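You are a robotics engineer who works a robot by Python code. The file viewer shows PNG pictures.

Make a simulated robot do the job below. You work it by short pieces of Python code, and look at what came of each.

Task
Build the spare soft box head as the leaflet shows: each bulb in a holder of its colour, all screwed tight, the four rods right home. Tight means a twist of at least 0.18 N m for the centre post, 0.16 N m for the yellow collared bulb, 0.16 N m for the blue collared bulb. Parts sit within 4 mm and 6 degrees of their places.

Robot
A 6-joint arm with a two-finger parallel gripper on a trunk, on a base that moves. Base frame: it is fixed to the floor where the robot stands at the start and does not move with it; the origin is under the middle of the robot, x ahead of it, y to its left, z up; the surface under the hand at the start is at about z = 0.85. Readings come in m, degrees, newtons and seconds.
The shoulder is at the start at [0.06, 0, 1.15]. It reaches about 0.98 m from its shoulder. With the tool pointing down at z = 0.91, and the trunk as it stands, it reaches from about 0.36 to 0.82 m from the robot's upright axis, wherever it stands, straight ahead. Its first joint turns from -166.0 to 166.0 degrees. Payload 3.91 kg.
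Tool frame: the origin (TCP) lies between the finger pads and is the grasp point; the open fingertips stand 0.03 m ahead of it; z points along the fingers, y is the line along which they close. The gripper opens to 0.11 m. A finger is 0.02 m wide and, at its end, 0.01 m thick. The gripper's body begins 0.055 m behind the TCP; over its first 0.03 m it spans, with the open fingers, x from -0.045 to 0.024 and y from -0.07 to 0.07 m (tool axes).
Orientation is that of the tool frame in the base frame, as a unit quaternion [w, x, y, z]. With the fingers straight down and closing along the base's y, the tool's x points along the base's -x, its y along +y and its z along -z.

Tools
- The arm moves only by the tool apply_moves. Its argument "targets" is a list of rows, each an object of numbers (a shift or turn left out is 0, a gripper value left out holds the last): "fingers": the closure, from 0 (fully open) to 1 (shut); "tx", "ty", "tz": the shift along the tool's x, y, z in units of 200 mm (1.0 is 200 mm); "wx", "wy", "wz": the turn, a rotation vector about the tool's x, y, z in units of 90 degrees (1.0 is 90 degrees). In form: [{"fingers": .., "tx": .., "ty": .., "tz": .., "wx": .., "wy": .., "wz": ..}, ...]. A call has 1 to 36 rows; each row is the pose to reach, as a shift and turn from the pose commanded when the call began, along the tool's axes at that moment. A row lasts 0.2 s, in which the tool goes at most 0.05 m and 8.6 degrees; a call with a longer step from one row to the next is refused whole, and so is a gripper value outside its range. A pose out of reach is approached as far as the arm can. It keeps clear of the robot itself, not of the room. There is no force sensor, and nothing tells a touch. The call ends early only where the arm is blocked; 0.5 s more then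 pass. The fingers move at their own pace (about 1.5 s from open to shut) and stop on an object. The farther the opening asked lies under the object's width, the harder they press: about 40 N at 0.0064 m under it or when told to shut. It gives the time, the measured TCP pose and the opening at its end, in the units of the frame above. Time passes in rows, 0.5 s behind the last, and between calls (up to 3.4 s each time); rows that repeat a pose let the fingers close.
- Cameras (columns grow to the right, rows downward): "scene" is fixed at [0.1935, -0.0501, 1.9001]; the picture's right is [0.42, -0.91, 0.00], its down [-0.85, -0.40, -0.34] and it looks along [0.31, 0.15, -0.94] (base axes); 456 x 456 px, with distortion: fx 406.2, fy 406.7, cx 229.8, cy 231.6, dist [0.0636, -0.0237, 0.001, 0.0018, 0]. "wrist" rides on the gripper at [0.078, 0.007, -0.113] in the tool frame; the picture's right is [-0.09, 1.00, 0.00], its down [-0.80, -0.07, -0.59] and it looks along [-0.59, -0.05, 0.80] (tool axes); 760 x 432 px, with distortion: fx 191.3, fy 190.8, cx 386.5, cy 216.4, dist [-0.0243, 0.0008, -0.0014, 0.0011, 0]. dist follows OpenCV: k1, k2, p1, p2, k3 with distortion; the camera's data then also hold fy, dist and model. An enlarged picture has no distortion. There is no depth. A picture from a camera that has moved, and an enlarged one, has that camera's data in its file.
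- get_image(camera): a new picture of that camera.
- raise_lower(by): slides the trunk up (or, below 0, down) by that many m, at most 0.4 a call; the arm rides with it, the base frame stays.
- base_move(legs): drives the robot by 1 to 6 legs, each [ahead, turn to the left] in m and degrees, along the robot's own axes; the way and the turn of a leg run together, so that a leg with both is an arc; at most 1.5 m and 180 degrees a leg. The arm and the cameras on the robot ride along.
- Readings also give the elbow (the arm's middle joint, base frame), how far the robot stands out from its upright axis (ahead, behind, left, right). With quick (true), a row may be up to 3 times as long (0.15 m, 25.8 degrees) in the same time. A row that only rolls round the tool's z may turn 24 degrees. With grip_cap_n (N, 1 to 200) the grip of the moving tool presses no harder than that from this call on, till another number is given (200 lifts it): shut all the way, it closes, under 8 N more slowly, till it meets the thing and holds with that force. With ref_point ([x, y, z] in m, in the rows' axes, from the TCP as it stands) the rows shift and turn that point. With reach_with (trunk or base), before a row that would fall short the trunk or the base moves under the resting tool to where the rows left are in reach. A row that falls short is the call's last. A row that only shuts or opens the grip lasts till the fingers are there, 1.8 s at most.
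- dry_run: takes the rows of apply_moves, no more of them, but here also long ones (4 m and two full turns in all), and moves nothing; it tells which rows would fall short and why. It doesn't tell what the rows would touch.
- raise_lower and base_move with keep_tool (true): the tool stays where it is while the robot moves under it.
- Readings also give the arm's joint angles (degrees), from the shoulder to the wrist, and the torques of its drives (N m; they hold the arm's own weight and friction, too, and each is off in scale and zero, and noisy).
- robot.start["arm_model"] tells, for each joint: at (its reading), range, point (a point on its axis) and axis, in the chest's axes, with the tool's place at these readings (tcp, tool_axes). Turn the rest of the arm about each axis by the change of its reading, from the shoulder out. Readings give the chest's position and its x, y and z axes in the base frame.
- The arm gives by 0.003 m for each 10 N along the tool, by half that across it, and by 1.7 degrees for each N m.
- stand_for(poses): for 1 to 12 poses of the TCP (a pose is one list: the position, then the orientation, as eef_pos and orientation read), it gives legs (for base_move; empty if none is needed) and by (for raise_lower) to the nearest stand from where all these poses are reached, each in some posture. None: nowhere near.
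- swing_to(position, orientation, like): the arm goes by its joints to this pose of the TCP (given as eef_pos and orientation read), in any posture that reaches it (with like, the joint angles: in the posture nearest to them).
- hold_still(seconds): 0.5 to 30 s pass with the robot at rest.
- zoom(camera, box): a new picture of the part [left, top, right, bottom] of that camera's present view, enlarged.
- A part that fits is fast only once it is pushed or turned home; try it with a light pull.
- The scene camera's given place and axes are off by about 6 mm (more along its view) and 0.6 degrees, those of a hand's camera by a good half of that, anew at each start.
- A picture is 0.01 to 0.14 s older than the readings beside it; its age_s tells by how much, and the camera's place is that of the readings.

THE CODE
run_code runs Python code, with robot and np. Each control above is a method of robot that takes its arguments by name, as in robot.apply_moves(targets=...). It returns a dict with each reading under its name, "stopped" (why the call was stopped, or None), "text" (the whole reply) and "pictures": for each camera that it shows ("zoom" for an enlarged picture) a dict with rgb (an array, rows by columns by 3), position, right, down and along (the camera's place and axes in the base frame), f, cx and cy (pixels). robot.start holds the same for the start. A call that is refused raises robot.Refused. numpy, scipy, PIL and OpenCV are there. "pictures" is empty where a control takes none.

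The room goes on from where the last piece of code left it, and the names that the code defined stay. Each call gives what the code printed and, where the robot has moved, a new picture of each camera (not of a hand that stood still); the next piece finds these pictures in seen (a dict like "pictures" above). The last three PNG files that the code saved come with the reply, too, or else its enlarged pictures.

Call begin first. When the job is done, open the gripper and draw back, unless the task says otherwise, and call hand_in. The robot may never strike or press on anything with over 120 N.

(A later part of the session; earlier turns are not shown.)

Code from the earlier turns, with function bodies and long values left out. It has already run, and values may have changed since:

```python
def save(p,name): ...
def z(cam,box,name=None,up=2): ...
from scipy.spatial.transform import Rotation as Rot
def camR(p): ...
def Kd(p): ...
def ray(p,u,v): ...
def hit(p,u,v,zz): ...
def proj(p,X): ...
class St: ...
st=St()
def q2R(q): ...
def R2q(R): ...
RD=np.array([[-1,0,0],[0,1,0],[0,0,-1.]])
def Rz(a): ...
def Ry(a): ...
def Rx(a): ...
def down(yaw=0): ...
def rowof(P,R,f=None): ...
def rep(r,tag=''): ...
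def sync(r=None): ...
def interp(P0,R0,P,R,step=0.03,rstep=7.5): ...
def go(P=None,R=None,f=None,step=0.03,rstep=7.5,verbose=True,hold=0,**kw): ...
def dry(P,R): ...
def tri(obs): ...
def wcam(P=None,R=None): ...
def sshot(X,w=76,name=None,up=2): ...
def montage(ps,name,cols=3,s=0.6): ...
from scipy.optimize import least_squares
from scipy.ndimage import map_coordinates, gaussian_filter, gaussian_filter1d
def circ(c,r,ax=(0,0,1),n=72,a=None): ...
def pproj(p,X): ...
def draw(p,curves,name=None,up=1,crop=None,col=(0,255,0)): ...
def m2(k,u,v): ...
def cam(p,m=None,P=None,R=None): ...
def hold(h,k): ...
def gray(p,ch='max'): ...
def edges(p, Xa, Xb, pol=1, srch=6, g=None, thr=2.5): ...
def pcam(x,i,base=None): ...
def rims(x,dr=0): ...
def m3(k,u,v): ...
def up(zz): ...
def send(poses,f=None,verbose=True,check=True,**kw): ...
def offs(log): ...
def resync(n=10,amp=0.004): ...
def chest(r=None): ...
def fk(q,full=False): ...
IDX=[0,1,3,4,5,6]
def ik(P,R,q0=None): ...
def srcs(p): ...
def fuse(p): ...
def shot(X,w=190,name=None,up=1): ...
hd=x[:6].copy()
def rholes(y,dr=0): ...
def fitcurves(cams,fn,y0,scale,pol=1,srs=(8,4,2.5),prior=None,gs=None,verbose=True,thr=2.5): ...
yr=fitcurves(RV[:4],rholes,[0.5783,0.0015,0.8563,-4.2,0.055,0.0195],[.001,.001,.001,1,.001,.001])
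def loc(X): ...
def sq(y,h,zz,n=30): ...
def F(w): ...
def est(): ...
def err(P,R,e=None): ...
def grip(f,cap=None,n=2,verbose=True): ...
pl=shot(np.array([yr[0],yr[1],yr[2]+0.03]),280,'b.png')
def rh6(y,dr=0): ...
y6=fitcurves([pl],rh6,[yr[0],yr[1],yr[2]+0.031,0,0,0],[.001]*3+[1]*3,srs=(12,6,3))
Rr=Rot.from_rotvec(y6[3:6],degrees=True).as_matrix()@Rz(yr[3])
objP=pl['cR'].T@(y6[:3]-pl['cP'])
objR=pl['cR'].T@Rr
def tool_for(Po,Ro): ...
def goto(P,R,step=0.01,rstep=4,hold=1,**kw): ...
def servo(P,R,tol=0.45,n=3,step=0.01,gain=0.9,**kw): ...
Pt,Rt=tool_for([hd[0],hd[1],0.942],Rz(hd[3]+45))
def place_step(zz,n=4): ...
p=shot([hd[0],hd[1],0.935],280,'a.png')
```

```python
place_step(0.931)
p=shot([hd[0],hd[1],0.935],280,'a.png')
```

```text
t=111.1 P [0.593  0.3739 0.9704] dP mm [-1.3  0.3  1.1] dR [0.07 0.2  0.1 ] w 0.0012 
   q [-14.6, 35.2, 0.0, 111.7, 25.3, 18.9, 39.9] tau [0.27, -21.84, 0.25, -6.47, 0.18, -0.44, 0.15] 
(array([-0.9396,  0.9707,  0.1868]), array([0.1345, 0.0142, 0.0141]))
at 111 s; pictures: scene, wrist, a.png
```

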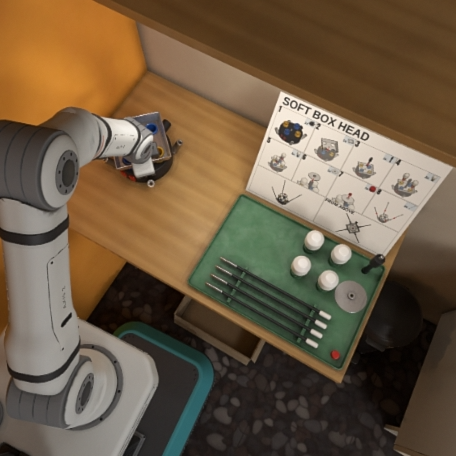

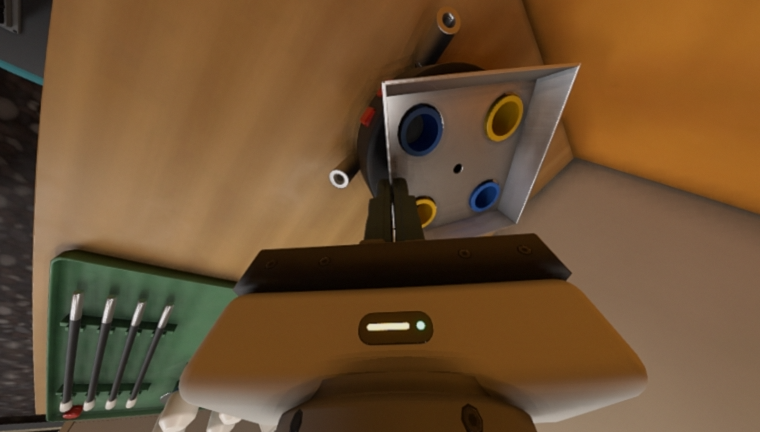

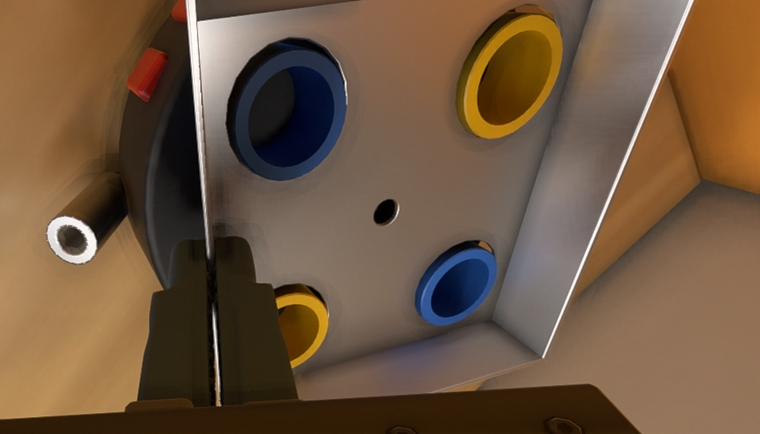

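```python
st.bP+=np.array([-0.0004,0.0005,0])
place_step(0.918)
place_step(0.9105)
p=shot([hd[0],hd[1],0.92],280,'a.png')
```

```text
t=113.0 P [0.5941 0.3723 0.955 ] dP mm [-0.6 -0.8 -1.3] dR [0.07 0.2  0.1 ] w 0.0012 
   q [-14.6, 36.9, 0.0, 111.5, 27.3, 17.5, 37.8] tau [-0.43, -21.61, 0.29, -6.8, 0.1, -0.46, 0.23] 
(array([ 0.4086,  0.8452, -0.5452]), array([ 0.0852,  0.0023, -0.0027]))
 t=114.3 P [0.5941 0.374  0.9507] dP mm [-0.6  0.9  1.9] dR [-0.    0.09  0.23] w 0.0012 
   q [-14.6, 37.6, 0.0, 111.7, 28.7, 16.7, 36.3] tau [-0.4, -20.64, 0.31, -5.87, 0.15, -0.28, 0.2] 
(array([-0.3918,  0.8704,  0.8561]), array([ 0.0938, -0.042 ,  0.0023]))
at 114 s; pictures: scene, wrist, a.png
```

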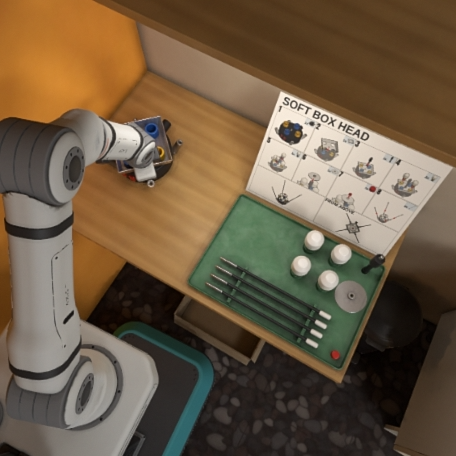

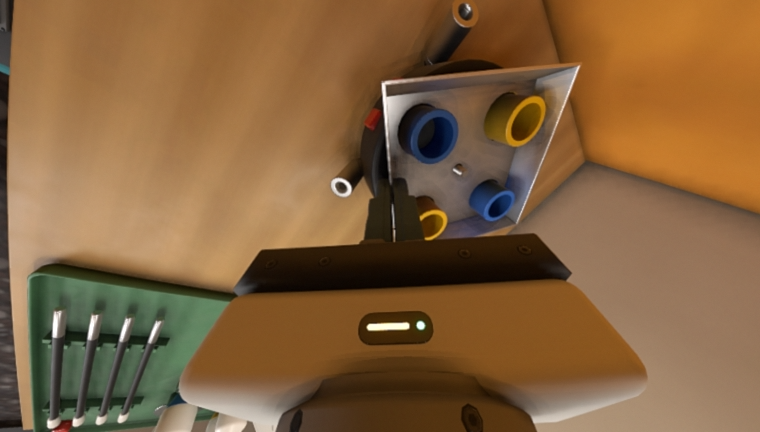

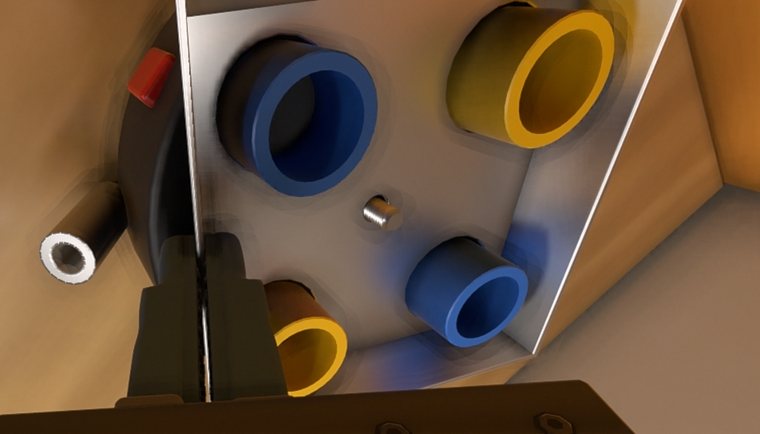

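```python
grip(F(0.015),n=3)
go(st.P-st.R[:,2]*0.05,step=0.01)
go([0.63,0.41,1.06],down(-30),step=0.02,rstep=5)
go([0.65,0.424,1.03],down(0),f=0,step=0.02,hold=3)
p=shot([hd[0],hd[1],0.92],280)
yy=[hd[0],hd[1],0.9097,hd[3]+45]
draw(p,rims(hd)+[sq(yy,0.0728,0.9338)],'a.png');
```

```text
t=115.7 P [0.5946 0.3735 0.9488] dP mm [-0.1  0.4 -0. ] dR [-0.    0.09  0.23] w 0.0155 
   q [-14.6, 37.7, 0.0, 111.7, 28.8, 16.7, 36.2] tau [-0.11, -21.62, 0.32, -5.36, 0.15, -0.27, 0.09] 
 t=117.1 P [0.5813 0.3629 0.997 ] dP mm [-1.8 -0.2  0.6] dR [-0.    0.09  0.23] w 0.0155 
   q [-13.6, 30.9, 0.0, 114.0, 23.5, 20.9, 40.9] tau [0.46, -19.58, 0.37, -5.73, 0.04, -0.21, 0.18] 
 t=118.8 P [0.6313 0.4109 1.0588] dP mm [ 1.3  0.9 -1.2] dR [-0.25 -0.05  0.23] w 0.0155 
   q [-20.0, 37.5, 0.0, 87.2, -0.2, 55.4, 49.3] tau [0.21, -22.86, 0.46, -7.4, 0.01, -0.06, 0.09] 
 t=120.3 P [0.6491 0.4255 1.0294] dP mm [-0.9  1.5 -0.6] dR [-0.11  0.    0.46] w 0.1096 
   q [-20.6, 42.5, 0.0, 83.1, -0.2, 54.4, 19.8] tau [-0.07, -24.91, 0.28, -7.1, -0.02, -0.17, 0.19]
at 120 s; pictures: scene, wrist, a.png
```

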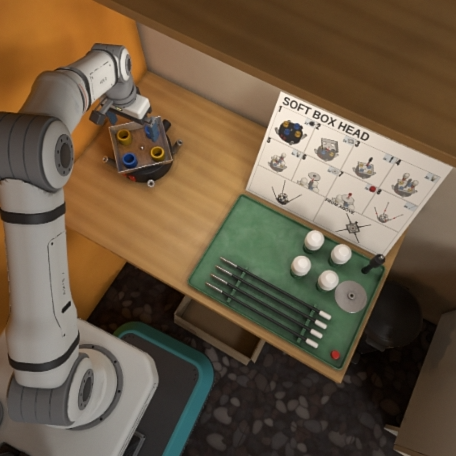

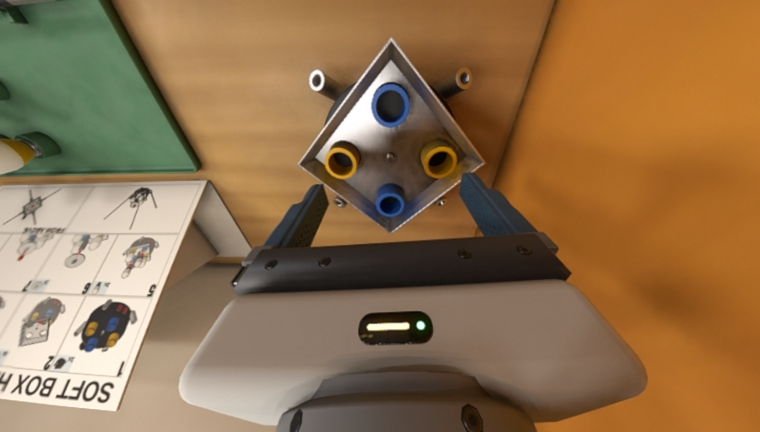

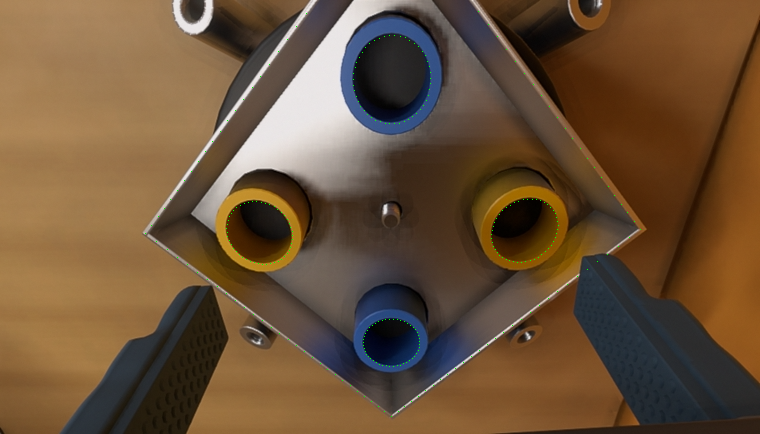

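```python
def sock(k,s,h=None):
    h=hd if h is None else h
    a=np.radians(h[3]+45+90*k); e=np.array([np.cos(a),np.sin(a),0]); t=np.radians(s[2])
    return np.array([h[0],h[1],s[1]])+e*s[0], e*np.sin(t)+up(np.cos(t))
s0=[0.1068,0.8985,28,0.008]
sv=[]
for k,P,R in [(2,[0.585,0.36,0.985],down(-50)),(2,[0.56,0.335,0.98],down(130)),(3,[0.715,0.345,0.99],down(40)),(3,[0.70,0.32,0.98],down(-140))]:
    if len(sv)==1: go(R=down(40),rstep=20,verbose=False)
    if len(sv)==3: go(R=down(-50),rstep=20,verbose=False)
    go(P,R,rstep=8,hold=3)
    sv.append(shot(sock(k,s0)[0]-[0,0,0.01],127))
montage(sv,'a.png',2,1)
```

```text
t=122.6 P [0.5848 0.3602 0.9853] dP mm [-0.2  0.2  0.3] dR [-0.05 -0.1   0.1 ] w 0.1096 
   q [-16.4, 36.9, 0.0, 102.6, -0.1, 40.4, 65.8] tau [-0.05, -22.21, 0.47, -5.88, 0.03, -0.18, 0.11] 
 t=127.1 P [0.5601 0.3349 0.9813] dP mm [ 0.1 -0.1  1.3] dR [ 0.1  -0.05 -0.05] w 0.1096 
   q [-14.4, 34.1, 0.0, 109.0, 0.2, 36.8, -116.3] tau [0.63, -20.66, 0.51, -5.9, -0.04, -0.01, 0.2] 
 t=130.2 P [0.715  0.3435 0.9903] dP mm [ 0.  -1.5  0.3] dR [0.   0.   0.24] w 0.1096 
   q [-12.1, 51.1, 0.0, 73.0, -0.1, 55.9, -28.7] tau [0.07, -26.7, 0.33, -7.03, 0.01, -0.14, 0.13] 
 t=134.9 P [0.6998 0.3206 0.9803] dP mm [-0.2  0.6  0.3] dR [-0.08  0.22  0.13] w 0.1096 
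   q [-10.2, 49.3, 0.0, 78.4, 0.0, 52.5, 149.3] tau [0.0, -25.74, 0.51, -7.64, -0.03, -0.13, 0.09]
at 135 s; pictures: scene, wrist, a.png
```

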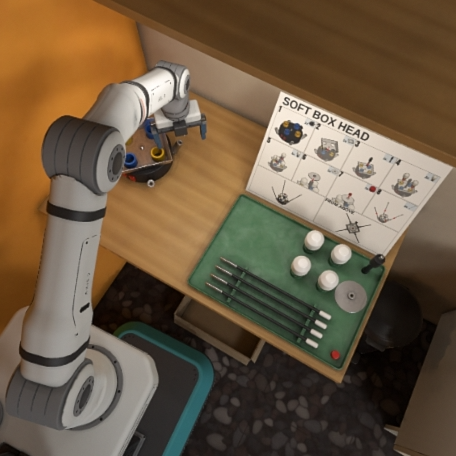

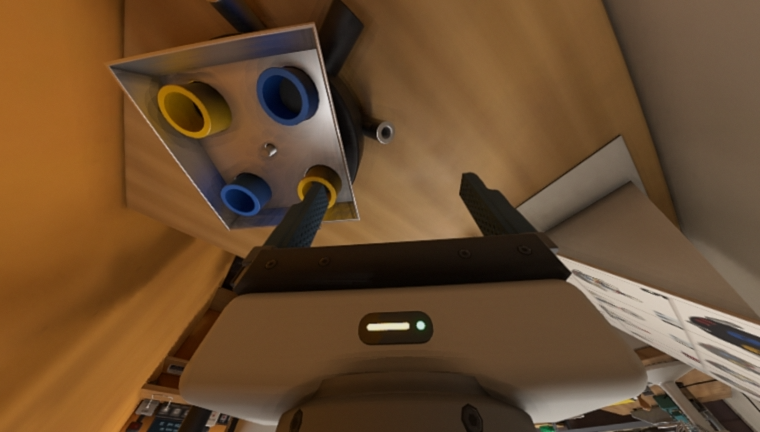

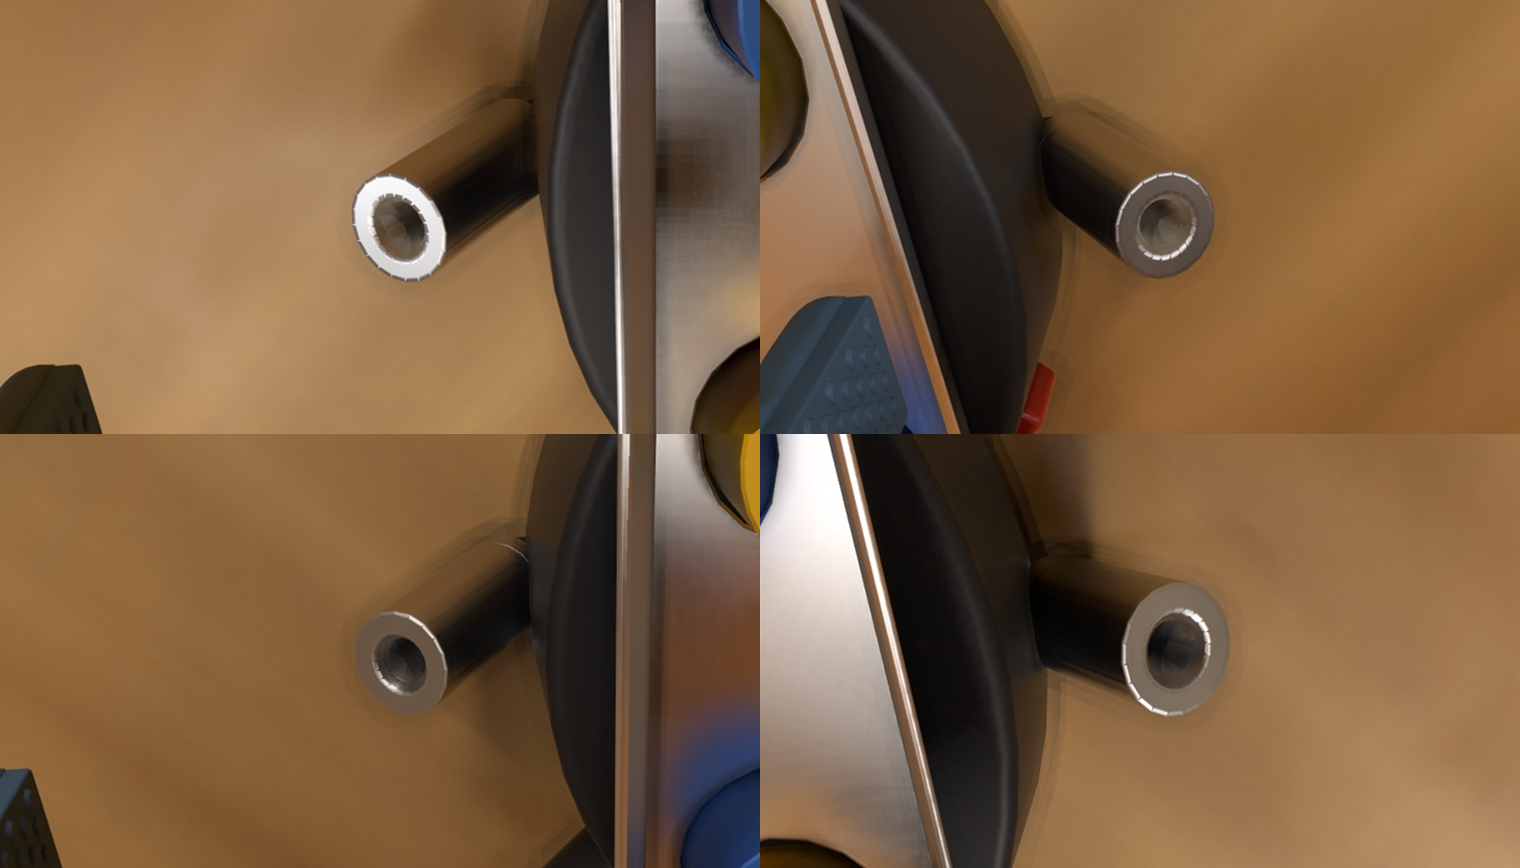

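```python
def rgbs(p): return gaussian_filter(np.array(p['rgb']).astype(float),(0.7,0.7,0))
def edges2(p,Xa,Xb,pol=0,srch=6,g=None,thr=2.0):
    a=pproj(p,Xa);b=pproj(p,Xb)
    t=np.gradient(a,axis=0); n=np.c_[t[:,1],-t[:,0]]; n/=np.linalg.norm(n,axis=1)[:,None]+1e-12
    n*=np.where(((b-a)*n).sum(1)>=0,1,-1)[:,None]
    s=np.arange(-srch,srch+.01,0.25)
    U=a[:,None,:]+s[None,:,None]*n[:,None,:]
    d=np.stack([gaussian_filter1d(map_coordinates(g[...,c],[U[...,1],U[...,0]],order=1,mode='nearest'),2,axis=1,order=1)*4 for c in range(3)],-1)
    if np.isscalar(pol): d=d.mean(-1)*pol if pol else np.sqrt((d**2).mean(-1))
    else: d=d@np.array(pol)
    k=d.argmax(1); m=d.max(1); uv=a+s[k][:,None]*n
    ok=(m>thr)&(k>0)&(k<len(s)-1)&(uv[:,0]>2)&(uv[:,1]>2)&(uv[:,0]<g.shape[1]-3)&(uv[:,1]<g.shape[0]-3)
    return uv,n,ok
def sil(c,P,ax,r,t0,t1,n=20,r1=None):
    ax=np.array(ax,float);ax=ax/np.linalg.norm(ax); v=c['position']-P; v=v-ax*(v@ax); D=np.linalg.norm(v); v=v/D; w=np.cross(ax,v)
    t=np.linspace(t0,t1,n); rr=np.linspace(r,r if r1 is None else r1,n); ca=rr/D; sa=np.sqrt(1-ca**2)
    return [P+np.outer(t,ax)+rr[:,None]*(ca[:,None]*v+sg*sa[:,None]*w) for sg in (1,-1)]
def fit2(cams,fn,y0,scale,pol=0,srs=(8,4,2.5),prior=None,verbose=True,thr=2.0):
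    y0=np.array(y0,float); y=y0.copy(); scale=np.array(scale,float); gs=[rgbs(c) for c in cams]
    for sr in srs:
        E=[]
        for i,(c,g) in enumerate(zip(cams,gs)):
            A=fn(y,c,i,0); B=fn(y,c,i,0.0003)
            e=[edges2(c,a,b,pl,sr,g,thr) for a,b,pl in zip(A,B,pol if isinstance(pol,list) else [pol]*99)]
            E.append([np.concatenate([t[j] for t in e]) for j in range(3)])
        def res(y):
            o=[]
            for i,(c,(uv,n,ok)) in enumerate(zip(cams,E)):
                r=((pproj(c,np.concatenate(fn(y,c,i,0)))-uv)*n).sum(1)[ok]; o.append(np.sign(r)*np.sqrt(np.log1p((r/1.0)**2))*0.5)
            if prior is not None: o.append((y-y0)/np.array(prior))
            return np.concatenate(o)
        s=least_squares(res,y,x_scale=scale,max_nfev=30); y=s.x
    if verbose: print('fit',y,'rms %.2f'%np.sqrt(np.mean(s.fun**2)),'n',len(s.fun))
    return y
ks=[2,2,3,3]
for i,(u,v) in enumerate([(399,228),(1165-760,226),(402,663-434),(1175-760,649-434)]): print(pproj(sv[i],sock(ks[i],s0)[0]),u,v)
print(tri([(sv[0],399,228),(sv[1],405,226)]),tri([(sv[2],402,229),(sv[3],415,215)]),sock(2,s0),sock(3,s0))
def fs(y,c,i,dr):
    P,ax=sock(ks[i],y); P=P+np.r_[y[4+3*i:7+3*i]]
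    return [circ(P-ax*0.0004,y[3]+dr,ax,48)]+sil(c,P,ax,y[3]+dr,-0.003,-0.032)
ys=fit2(sv,fs,s0+[0]*12,[.001,.001,1,.001]+[.001]*12,srs=(14,8,4,2.5),prior=[1,1,100,1]+[0.0003]*12)
montage([draw(c,fs(ys,c,i,0)+[circ(sock(ks[i],ys)[0]+ys[4+3*i:7+3*i],0.004,sock(ks[i],ys)[1],24)]) for i,c in enumerate(sv)],'a.png',2,1)
```

```text
[[404.4756 226.8024]] 399 228
[[401.6638 229.4054]] 405 226
[[407.57   229.3664]] 402 229
[[407.1278 222.3532]] 415 215
(array([0.5713, 0.3532, 0.898 ]), array([0.2, 0.2])) (array([0.7236, 0.3428, 0.8966]), array([0.1, 0.1])) (array([0.5717, 0.354 , 0.8985]), array([-0.3544, -0.3079,  0.8829])) (array([0.7223, 0.3434, 0.8985]), array([ 0.3079, -0.3544,  0.8829]))
fit [ 0.1062  0.8981 32.5235  0.0079  0.0002 -0.0004  0.0002  0.0006  0.0001 -0.0001  0.0002 -0.      0.0001  0.0007  0.0002 -0.0002] rms 0.45 n 249
at 135 s; pictures: a.png
```

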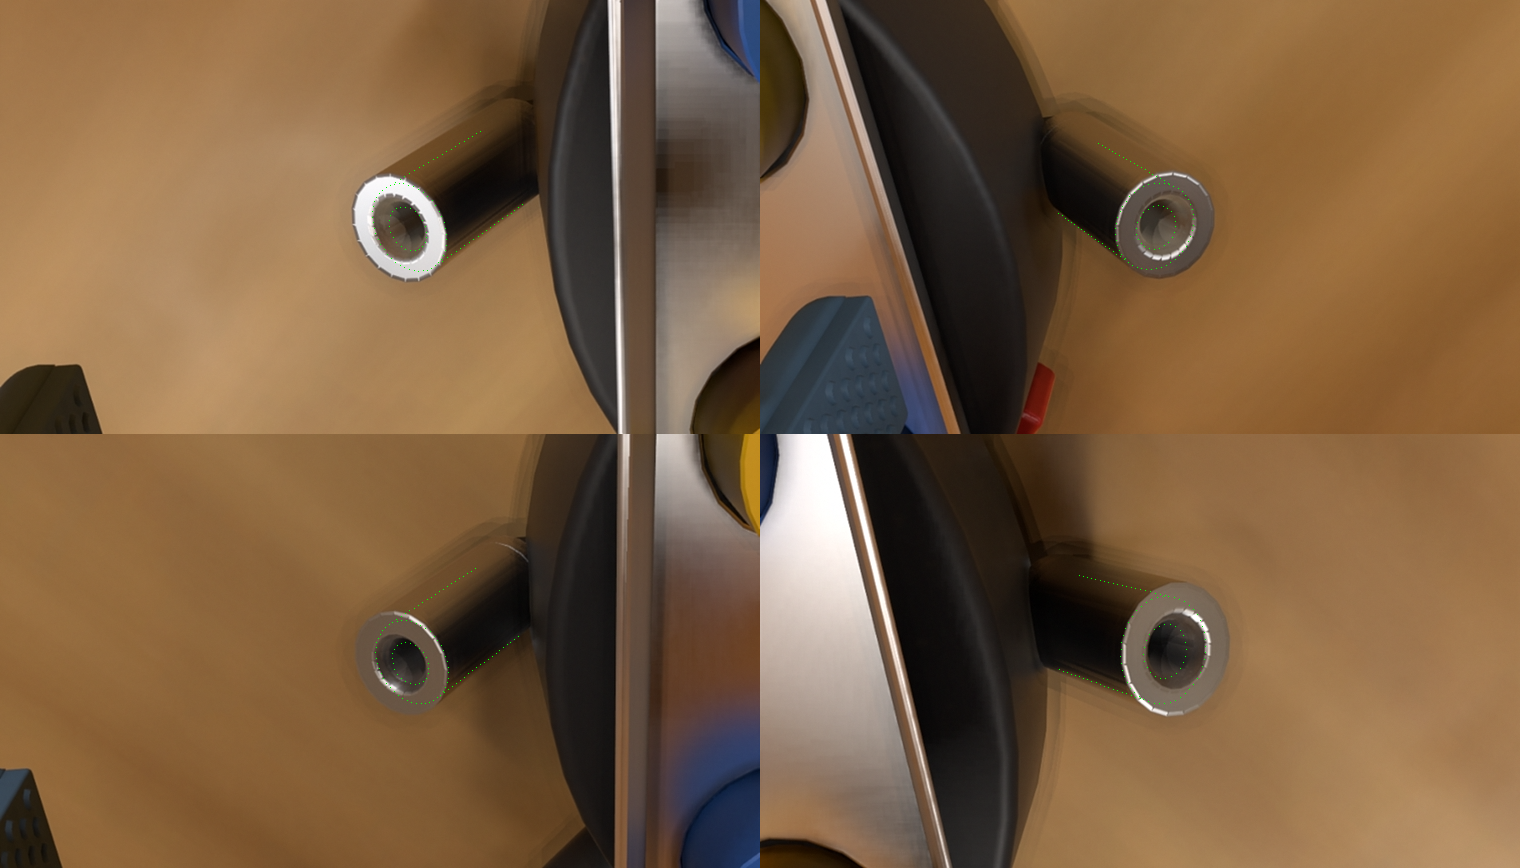

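```python
ys=fit2(sv,fs,[0.1077,0.8973,30,0.0102]+[0]*12,[.001,.001,1,.001]+[.001]*12,srs=(6,4,2.5),prior=[1,1,100,1]+[0.0003]*12)
montage([draw(c,fs(ys,c,i,0)+[circ(sock(ks[i],ys)[0]+ys[4+3*i:7+3*i],r,sock(ks[i],ys)[1],24) for r in (0.005,)]) for i,c in enumerate(sv)],'a.png',2,1)
```

```text
fit [ 0.1082  0.8983 29.8209  0.0098  0.0003 -0.0002 -0.0001  0.0005  0.0002 -0.      0.0002 -0.0001  0.0001  0.0007  0.0001 -0.    ] rms 0.37 n 351
at 135 s; pictures: a.png
```

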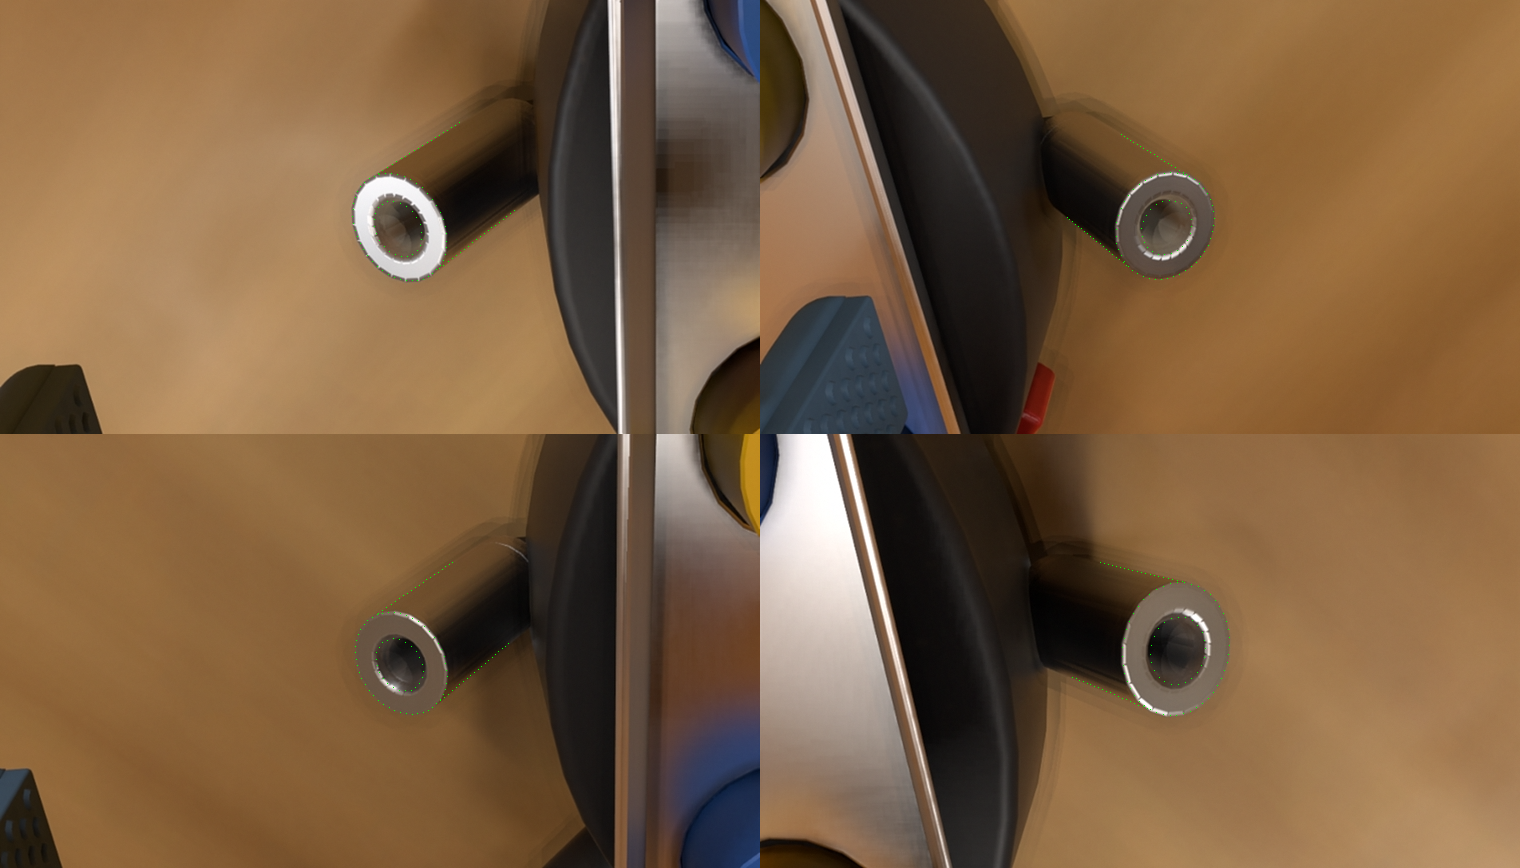

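```python
go([0.66,0.30,1.08],st.R)
go(R=down(-70),rstep=20,verbose=False); go(R=down(0),rstep=20,verbose=False)
go([0.55,0.1,1.09],down(0),verbose=False)
PC=np.array([0.60,-0.255,0.93])
pv=[];bv=[]
for P,R in [([0.56,-0.2,1.08],down(0)),([0.57,-0.27,1.07],down(30)),([0.585,-0.22,1.07],down(-70))]:
    go(P,R,rstep=8,hold=3)
    pv.append(shot(PC,260)); bv.append(shot([0.55,-0.15,0.92],330))
montage(pv,'a.png',2,1); montage(bv,'b.png',2,1)
```

```text
t=136.2 P [0.6593 0.3001 1.08  ] dP mm [-0.7  0.1  0. ] dR [ 0.15 -0.07  0.13] w 0.1096 
   q [-8.9, 36.0, 0.0, 86.4, 0.0, 57.5, 148.0] tau [-0.47, -22.43, 0.28, -7.79, -0.02, -0.03, 0.18] 
 t=143.6 P [ 0.5605 -0.1974  1.0809] dP mm [0.5 2.6 0.9] dR [ 0.11  0.11 -0.23] w 0.1096 
   q [39.1, 42.1, 0.0, 75.1, 0.1, 62.8, -39.7] tau [-0.27, -25.48, 0.15, -7.56, -0.05, -0.21, 0.2] 
 t=145.3 P [ 0.5708 -0.2678  1.0703] dP mm [0.8 2.2 0.3] dR [-0.22 -0.06  0.27] w 0.1096 
   q [43.0, 51.7, 0.0, 58.5, 0.0, 69.7, -73.8] tau [0.04, -27.54, 0.32, -7.79, -0.02, -0.19, 0.2] 
 t=148.6 P [ 0.5849 -0.2183  1.0724] dP mm [-0.1  1.7  2.4] dR [-0.32 -0.06  0.36] w 0.1096 
   q [39.0, 47.6, 0.0, 66.1, -0.2, 66.2, 30.1] tau [0.33, -25.98, 0.33, -8.47, 0.09, -0.07, 0.08]
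at 149 s; pictures: scene, wrist, a.png, b.png
```

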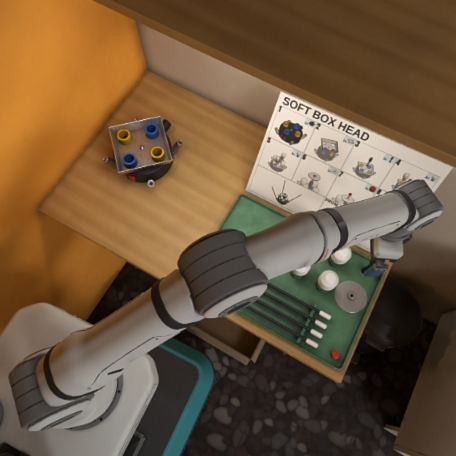

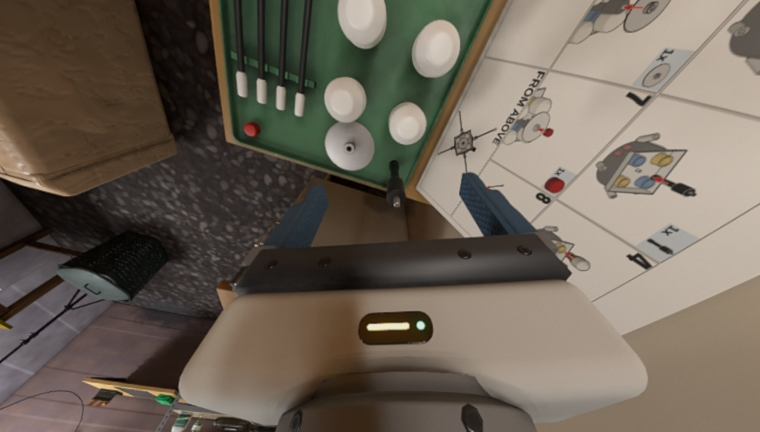

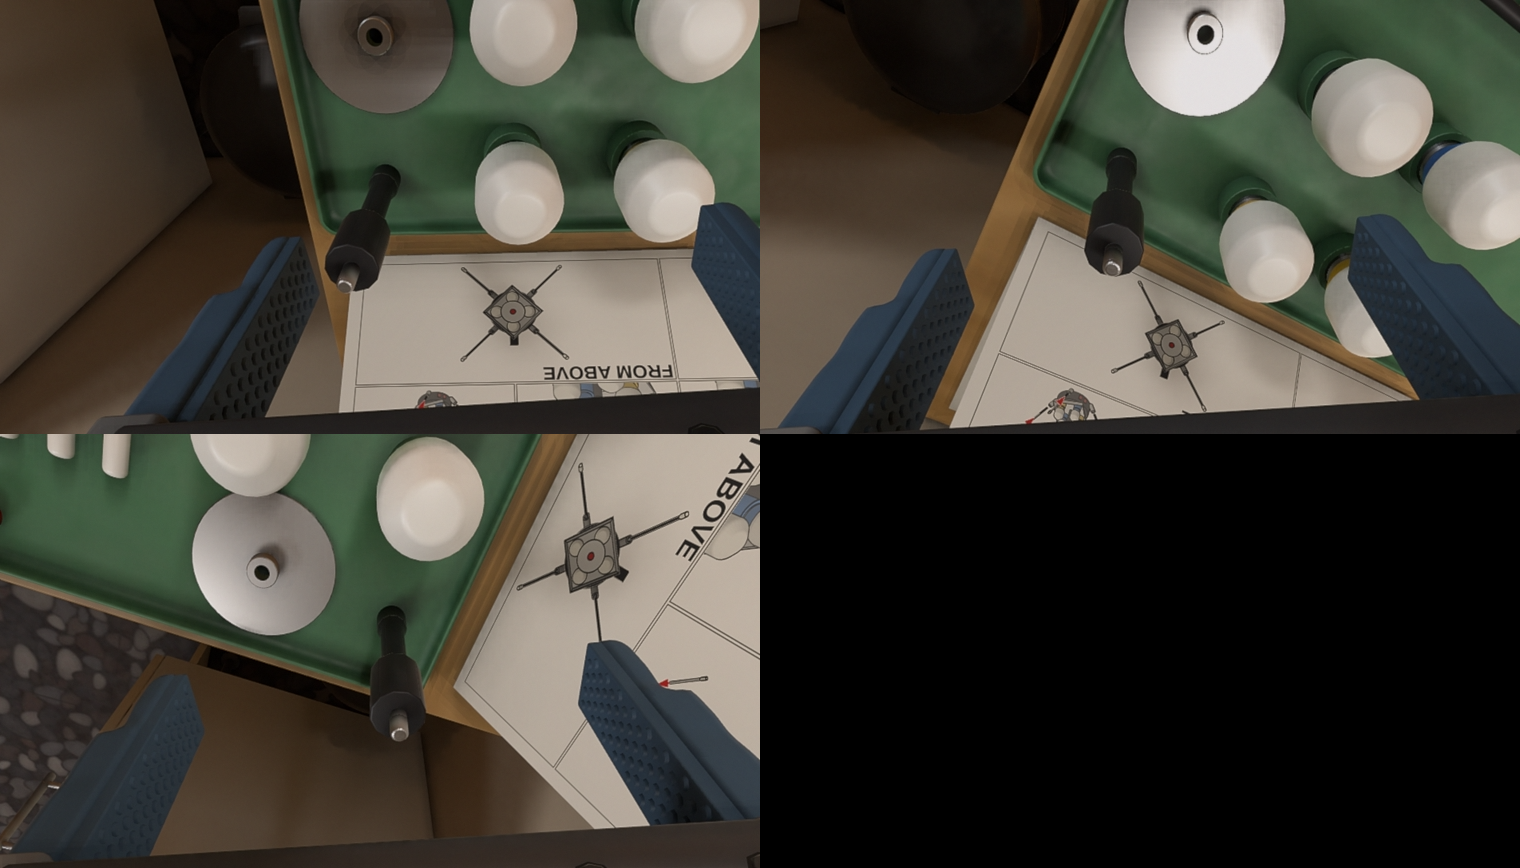

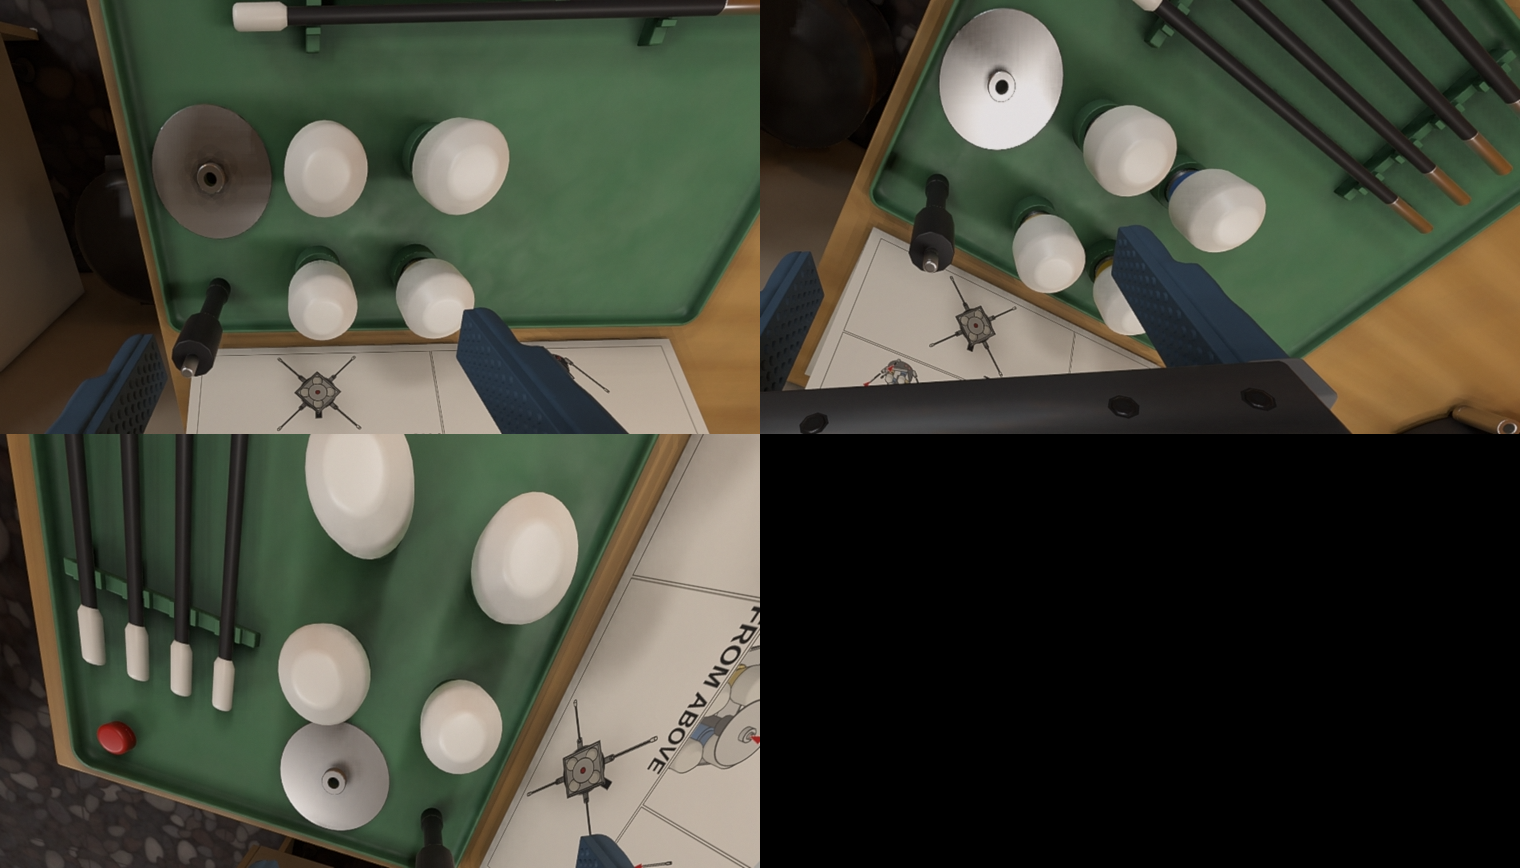

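```python
def mm(L,k,u,v): return (L[k],u-760*(k%2),v-434*(k//2))
def tr(L,pts): return tri([mm(L,k,*uv) for k,uv in enumerate(pts) if uv])
print('post tip',tr(pv,[(345,285),(1112,268),(400,734)]))
print('post shoulder',tr(pv,[(351,269),(1114,250),(398,716)]))
print('disc hub',tr(pv,[(374,36),(1205,34),(262,573)]))
print('b nr',tr(bv,[(324,176),(1137,162),(320,683)]))
print('b nl',tr(bv,[(474,173),(1235,223),(352,472)]))
print('y fr',tr(bv,[(323,316),(1054,269),(466,738)]))
print('y fl',tr(bv,[(443,314),None,(533,559)]))
def pathq(poses,q=None):
    q=np.array(st.last['joint angles'] if q is None else q,float); o=[]
    for P,R in poses: q,e=ik(P,R,q); o.append(np.r_[q[IDX],e])
    return np.array(o)
def chk(P,R,P0=None,R0=None,q=None):
    o=pathq(interp(st.P if P0 is None else P0,st.R if R0 is None else R0,np.array(P,float),R),q); print('min',np.round(o.min(0)),'max',np.round(o.max(0)),'end',np.round(o[-1])); return o
chk([0.47,-0.2,1.06],down(0));
chk([0.47,-0.21,0.99],Rz(10)@Ry(-40)@RD,np.array([0.47,-0.2,1.06]),RD);
```

```text
post tip (array([ 0.6079, -0.2686,  0.9818]), array([0.4, 0.2, 0.3]))
post shoulder (array([ 0.6076, -0.2687,  0.9673]), array([0.6, 0.4, 0.2]))
disc hub (array([ 0.5269, -0.258 ,  0.8627]), array([0.5, 0.3, 0.3]))
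b nr (array([ 0.5212, -0.1833,  0.939 ]), array([0.3, 0.4, 0.4]))
b nl (array([ 0.5249, -0.1075,  0.9419]), array([1.9, 1.2, 1. ]))
y fr (array([ 0.5993, -0.1877,  0.9395]), array([0.6, 1.5, 0.9]))
y fl (array([ 0.6034, -0.1129,  0.9432]), array([0.2, 0.2]))
min [ 40.  35.  69.  -0.  53. -46.   0.] max [45. 46. 92. -0. 65. 23.  0.] end [ 45.  35.  92.  -0.  53. -46.   0.]
min [  47.   34.   95.    7.   36. -126.    0.] max [ 58.  40. 106.  69.  47. -54.   0.] end [  58.   40.  106.   69.   40. -126.    0.]
at 149 s; pictures: none, as the robot has not moved
```

```python
go([0.47,-0.2,1.06],down(0),verbose=False)
go([0.47,-0.21,0.99],Rz(10)@Ry(-40)@RD,rstep=5,hold=3)
pv.append(shot([0.6078,-0.2686,0.92],190)); bv.append(shot([0.56,-0.15,0.90],260)); dv=shot([0.527,-0.258,0.86],190)
save(pv[-1],'a.png'); save(bv[-1],'b.png'); save(dv,'c.png')
```

```text
t=153.7 P [ 0.4693 -0.21    0.9908] dP mm [-0.7  0.   0.8] dR [-0.1   0.1  -0.03] w 0.1096 
   q [57.7, 39.7, 0.0, 106.2, 68.6, 39.8, -125.6] tau [-0.17, -22.27, 0.24, -5.68, 0.31, 0.28, 0.19]
at 154 s; pictures: scene, wrist, a.png, b.png, c.png
```

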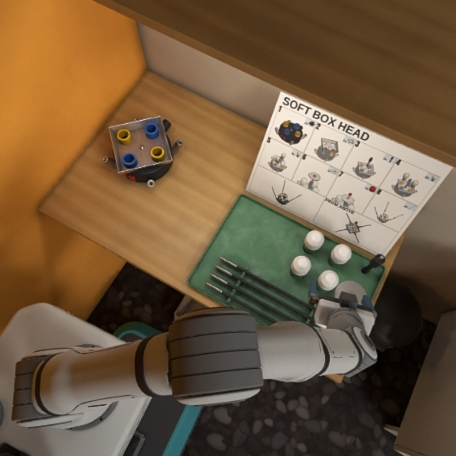

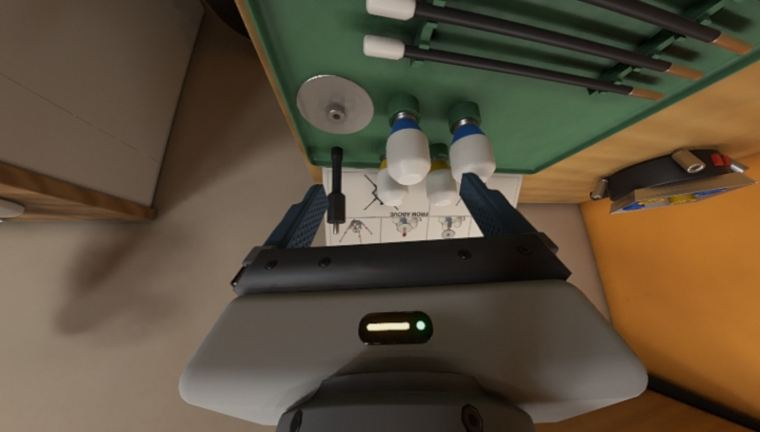

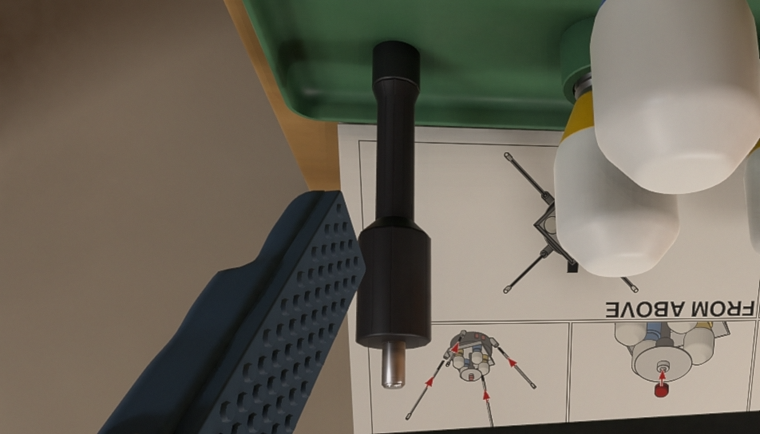

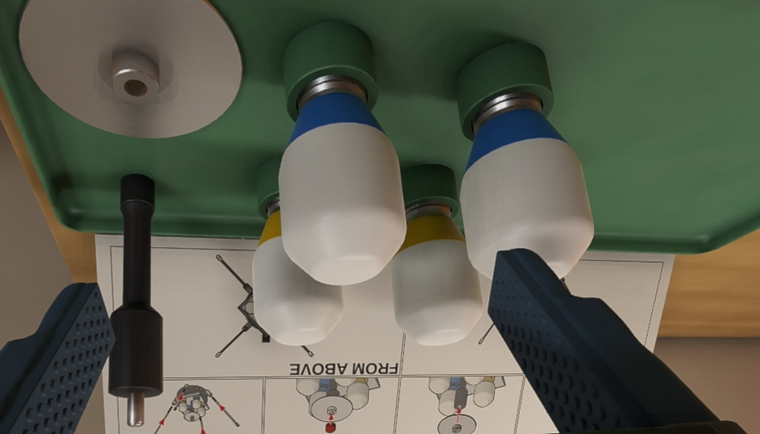

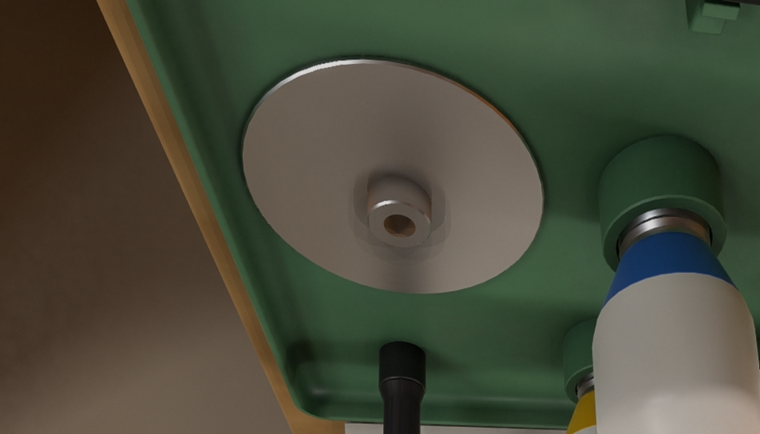

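```python
def rz(c,u,v,xy):
    o,r=ray(c,u,v); t=((np.array(xy)-o[:2])@r[:2])/(r[:2]@r[:2]); X=o+t*r
    return np.round([np.linalg.norm(X[:2]-xy)*1000,X[2]*1000],1)
def zon(c,u,v,xy,rad,near=True):
    o,r=ray(c,u,v); d=o[:2]-xy; A=r[:2]@r[:2];B=d@r[:2];C=d@d-rad**2
    t=(-B+(-1 if near else 1)*np.sqrt(max(B*B-A*C,0)))/A; return round((o+t*r)[2]*1000,1)
px=np.array([0.6078,-0.2686]); c=pv[3]
print('post',[rz(c,u,v,px) for u,v in [(373,55),(420,55),(372,88),(420,88),(378,110),(415,110),(375,215),(414,215),(359,238),(431,238),(356,338),(431,338),(382,383),(405,383)]])
print('tip',tr(pv,[(345,285),(1112,268),(400,734),(760+393,434+385)]))
print('foot bottom',zon(c,396,41,px,0.0095),'foot top',zon(c,396,78,px,0.0095),'grip bottom',zon(c,395,226,px,0.013),'grip top',zon(c,393,333,px,0.013))
c=bv[3]; bx=np.array([0.5212,-0.1833])
print('bulb',[rz(c,u,v,bx) for u,v in [(284,60),(373,52),(286,103),(378,95),(300,97),(367,95),(296,117),(369,110),(281,160),(399,155),(282,240),(406,232),(309,272),(380,268)]])
print('top',tr(bv,[(324,176),(1137,162),(320,683),(760+345,434+262)]))
print('stand bottom',zon(c,328,20,bx,0.0175),'stand top',zon(c,331,66,bx,0.0175),'metal top',zon(c,335,92,bx,0.0125),'collar top',zon(c,338,122,bx,0.020))
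def fd(y,c,i,dr): return [circ([y[0],y[1],y[2]],y[3]+dr,n=72)]
yd=fit2([pv[0],pv[1],pv[2],dv],fd,[0.527,-0.258,0.854,0.042],[.001]*4,srs=(12,6,3))
print('hub',tri([mm(pv,0,374,36),mm(pv,1,1205,34),mm(pv,2,262,573),(dv,400,224)]),rz(dv,369,222,yd[:2]),rz(dv,431,226,yd[:2]),rz(dv,384,224,yd[:2]),rz(dv,416,225,yd[:2]))
```

```text
post [array([  8.4, 855.6]), array([  9.2, 853.7]), array([  8.5, 869.7]), array([  9.2, 868. ]), array([  6.2, 878.6]), array([  7.4, 877.5]), array([  6.8, 920.8]), array([  7.1, 920.2]), array([ 12.2, 930. ]), array([ 13.2, 929.1]), array([ 12.5, 966.7]), array([ 13. , 966.7]), array([  3.6, 982.5]), array([  4.1, 982.6])]
tip (array([ 0.6074, -0.2684,  0.9829]), array([0.6, 0.6, 0.2, 0.4]))
foot bottom 854.7 foot top 870.1 grip bottom 929.6 grip top 967.7
bulb [array([ 16.2, 852. ]), array([ 18.9, 855.4]), array([ 16.5, 872.1]), array([ 18.9, 875.1]), array([ 10.9, 869.6]), array([ 14.9, 873.8]), array([ 13. , 878.6]), array([ 15. , 880.5]), array([ 19.8, 897.4]), array([ 24. , 902.8]), array([ 21.2, 930.6]), array([ 23.3, 933.5]), array([ 12.2, 943.6]), array([ 13. , 945.1])]
top (array([ 0.5212, -0.1832,  0.9404]), array([0.2, 1. , 0.1, 0.9]))
stand bottom 852.8 stand top 872.9 metal top 879.6 collar top 898.1
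fit [ 0.5267 -0.2577  0.8553  0.0416] rms 0.32 n 228
hub (array([ 0.5269, -0.2578,  0.8638]), array([0.5, 0.6, 0.2, 0.3])) [  8.2 865.3] [  9.  863.8] [  4.1 865.1] [  4.8 863.9]
at 154 s; pictures: none, as the robot has not moved
```

```python
def fpost(y,c,i,dr):
    P=np.array([y[0],y[1],0]); return sil(c,P,up(1),y[2]+dr,0.934,0.964)+sil(c,P,up(1),y[3]+dr,0.883,0.905)+sil(c,P,up(1),y[4]+dr,0.857,0.867,n=8)
yp=fit2(pv,fpost,[0.6076,-0.2685,0.0127,0.007,0.0088],[.001]*5,pol=1,srs=(5,3))
go([0.47,-0.2,1.06],down(0),rstep=5,verbose=False,f=F(0.05))
go([yp[0],yp[1],1.05],down(0),step=0.02,verbose=False)
st.bP[:]=0; st.bR[:]=0
servo([yp[0],yp[1],1.02],down(0),n=1,step=0.008)
p=shot([yp[0],yp[1],0.94],160); pv.append(p)
y2=fit2([p],fpost,yp,[.001]*5,pol=1,srs=(5,3),prior=[.001,.01,.0001,.0001,.0001])
draw(p,fpost(yp,p,0,0),'a.png');
```

```text
fit [ 0.6079 -0.2686  0.0127  0.0068  0.0088] rms 0.34 n 376
  err [ 0.54 -0.23  0.56] [-0.24  0.03  0.27]
  err [ 0.12  0.08 -0.09] [ 0.39 -0.19 -0.2 ]
fit [ 0.6073 -0.2686  0.0127  0.0069  0.0088] rms 0.30 n 85
at 160 s; pictures: scene, wrist, a.png
```

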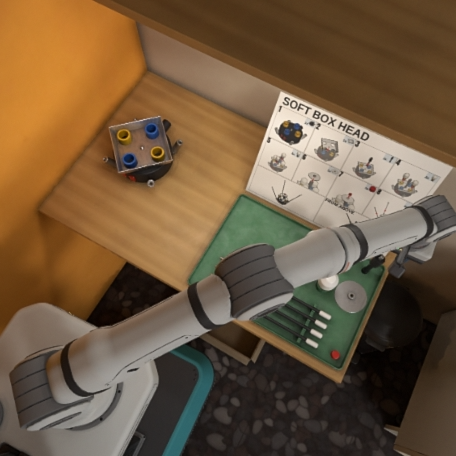

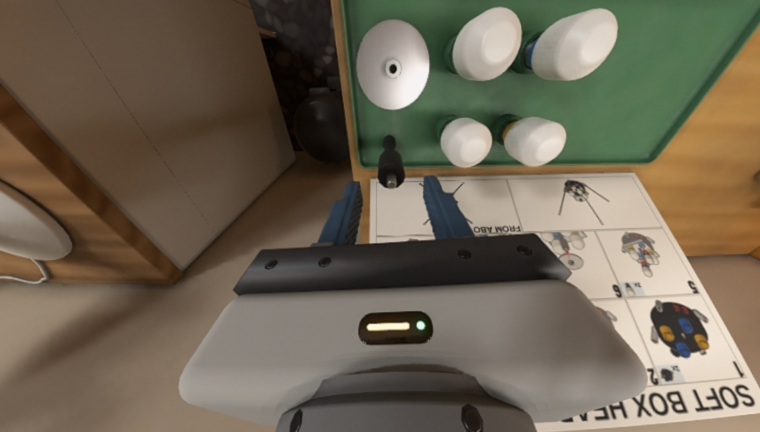

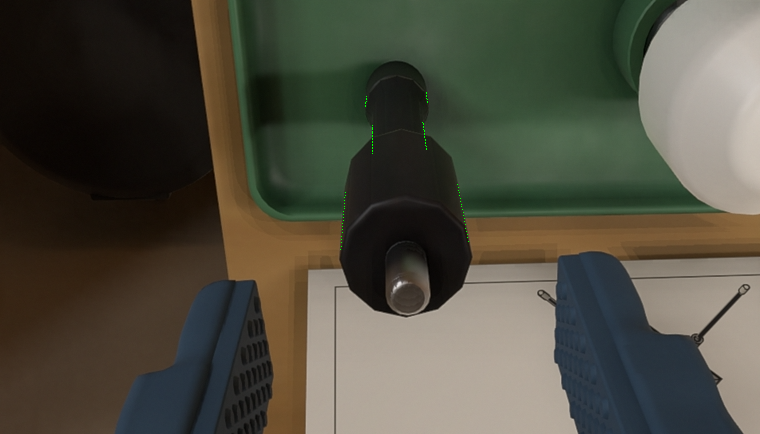

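```python
an=[]
for u,v in [(401,197),(435,203),(461,227),(471,259),(406,317),(341,260),(346,229),(369,205)]:
    X=hit(p,u,v,0.967)-[yp[0],yp[1],0]; an.append(np.degrees(np.arctan2(X[1],X[0]))); print(np.round(X[:2]*1000,1),round(an[-1]%30,1))
a0=np.degrees(np.angle(np.mean(np.exp(1j*np.radians(an)*12))))/12; print(a0)
yawp=a0+15 if abs(a0+15)<abs(a0-15) else a0-15
st.bR*=0.3
grip(F(0.04))
servo([yp[0],yp[1],0.963],down(yawp),n=1,step=0.008)
p=shot([yp[0],yp[1],0.93],190); draw(p,fpost(yp,p,0,0),'a.png');
```

```text
[-13.    0.3] 28.8
[-11.3   6.5] 29.9
[-6.1 11.2] 28.5
[ 0.7 12.9] 26.9
[12.2 -0.7] 26.7
[ -1.4 -12.4] 23.3
[ -7.7 -10.6] 24.1
[-12.   -5.8] 25.8
-3.2380823684246214
 t=160.8 P [ 0.6086 -0.2693  1.0215] dP mm [ 1.2 -0.9  2. ] dR [ 0.12 -0.09  0.01] w 0.0396 
   q [41.1, 60.1, 0.0, 49.8, 0.5, 70.2, -41.6] tau [0.14, -28.67, 0.28, -8.57, 0.01, -0.1, 0.12] 
  err [1.79 1.58 0.65] [ 0.28 -0.07  0.05]
  err [ 0.23  0.01 -1.01] [-0.23 -0.27  0.01]
at 163 s; pictures: scene, wrist, a.png
```

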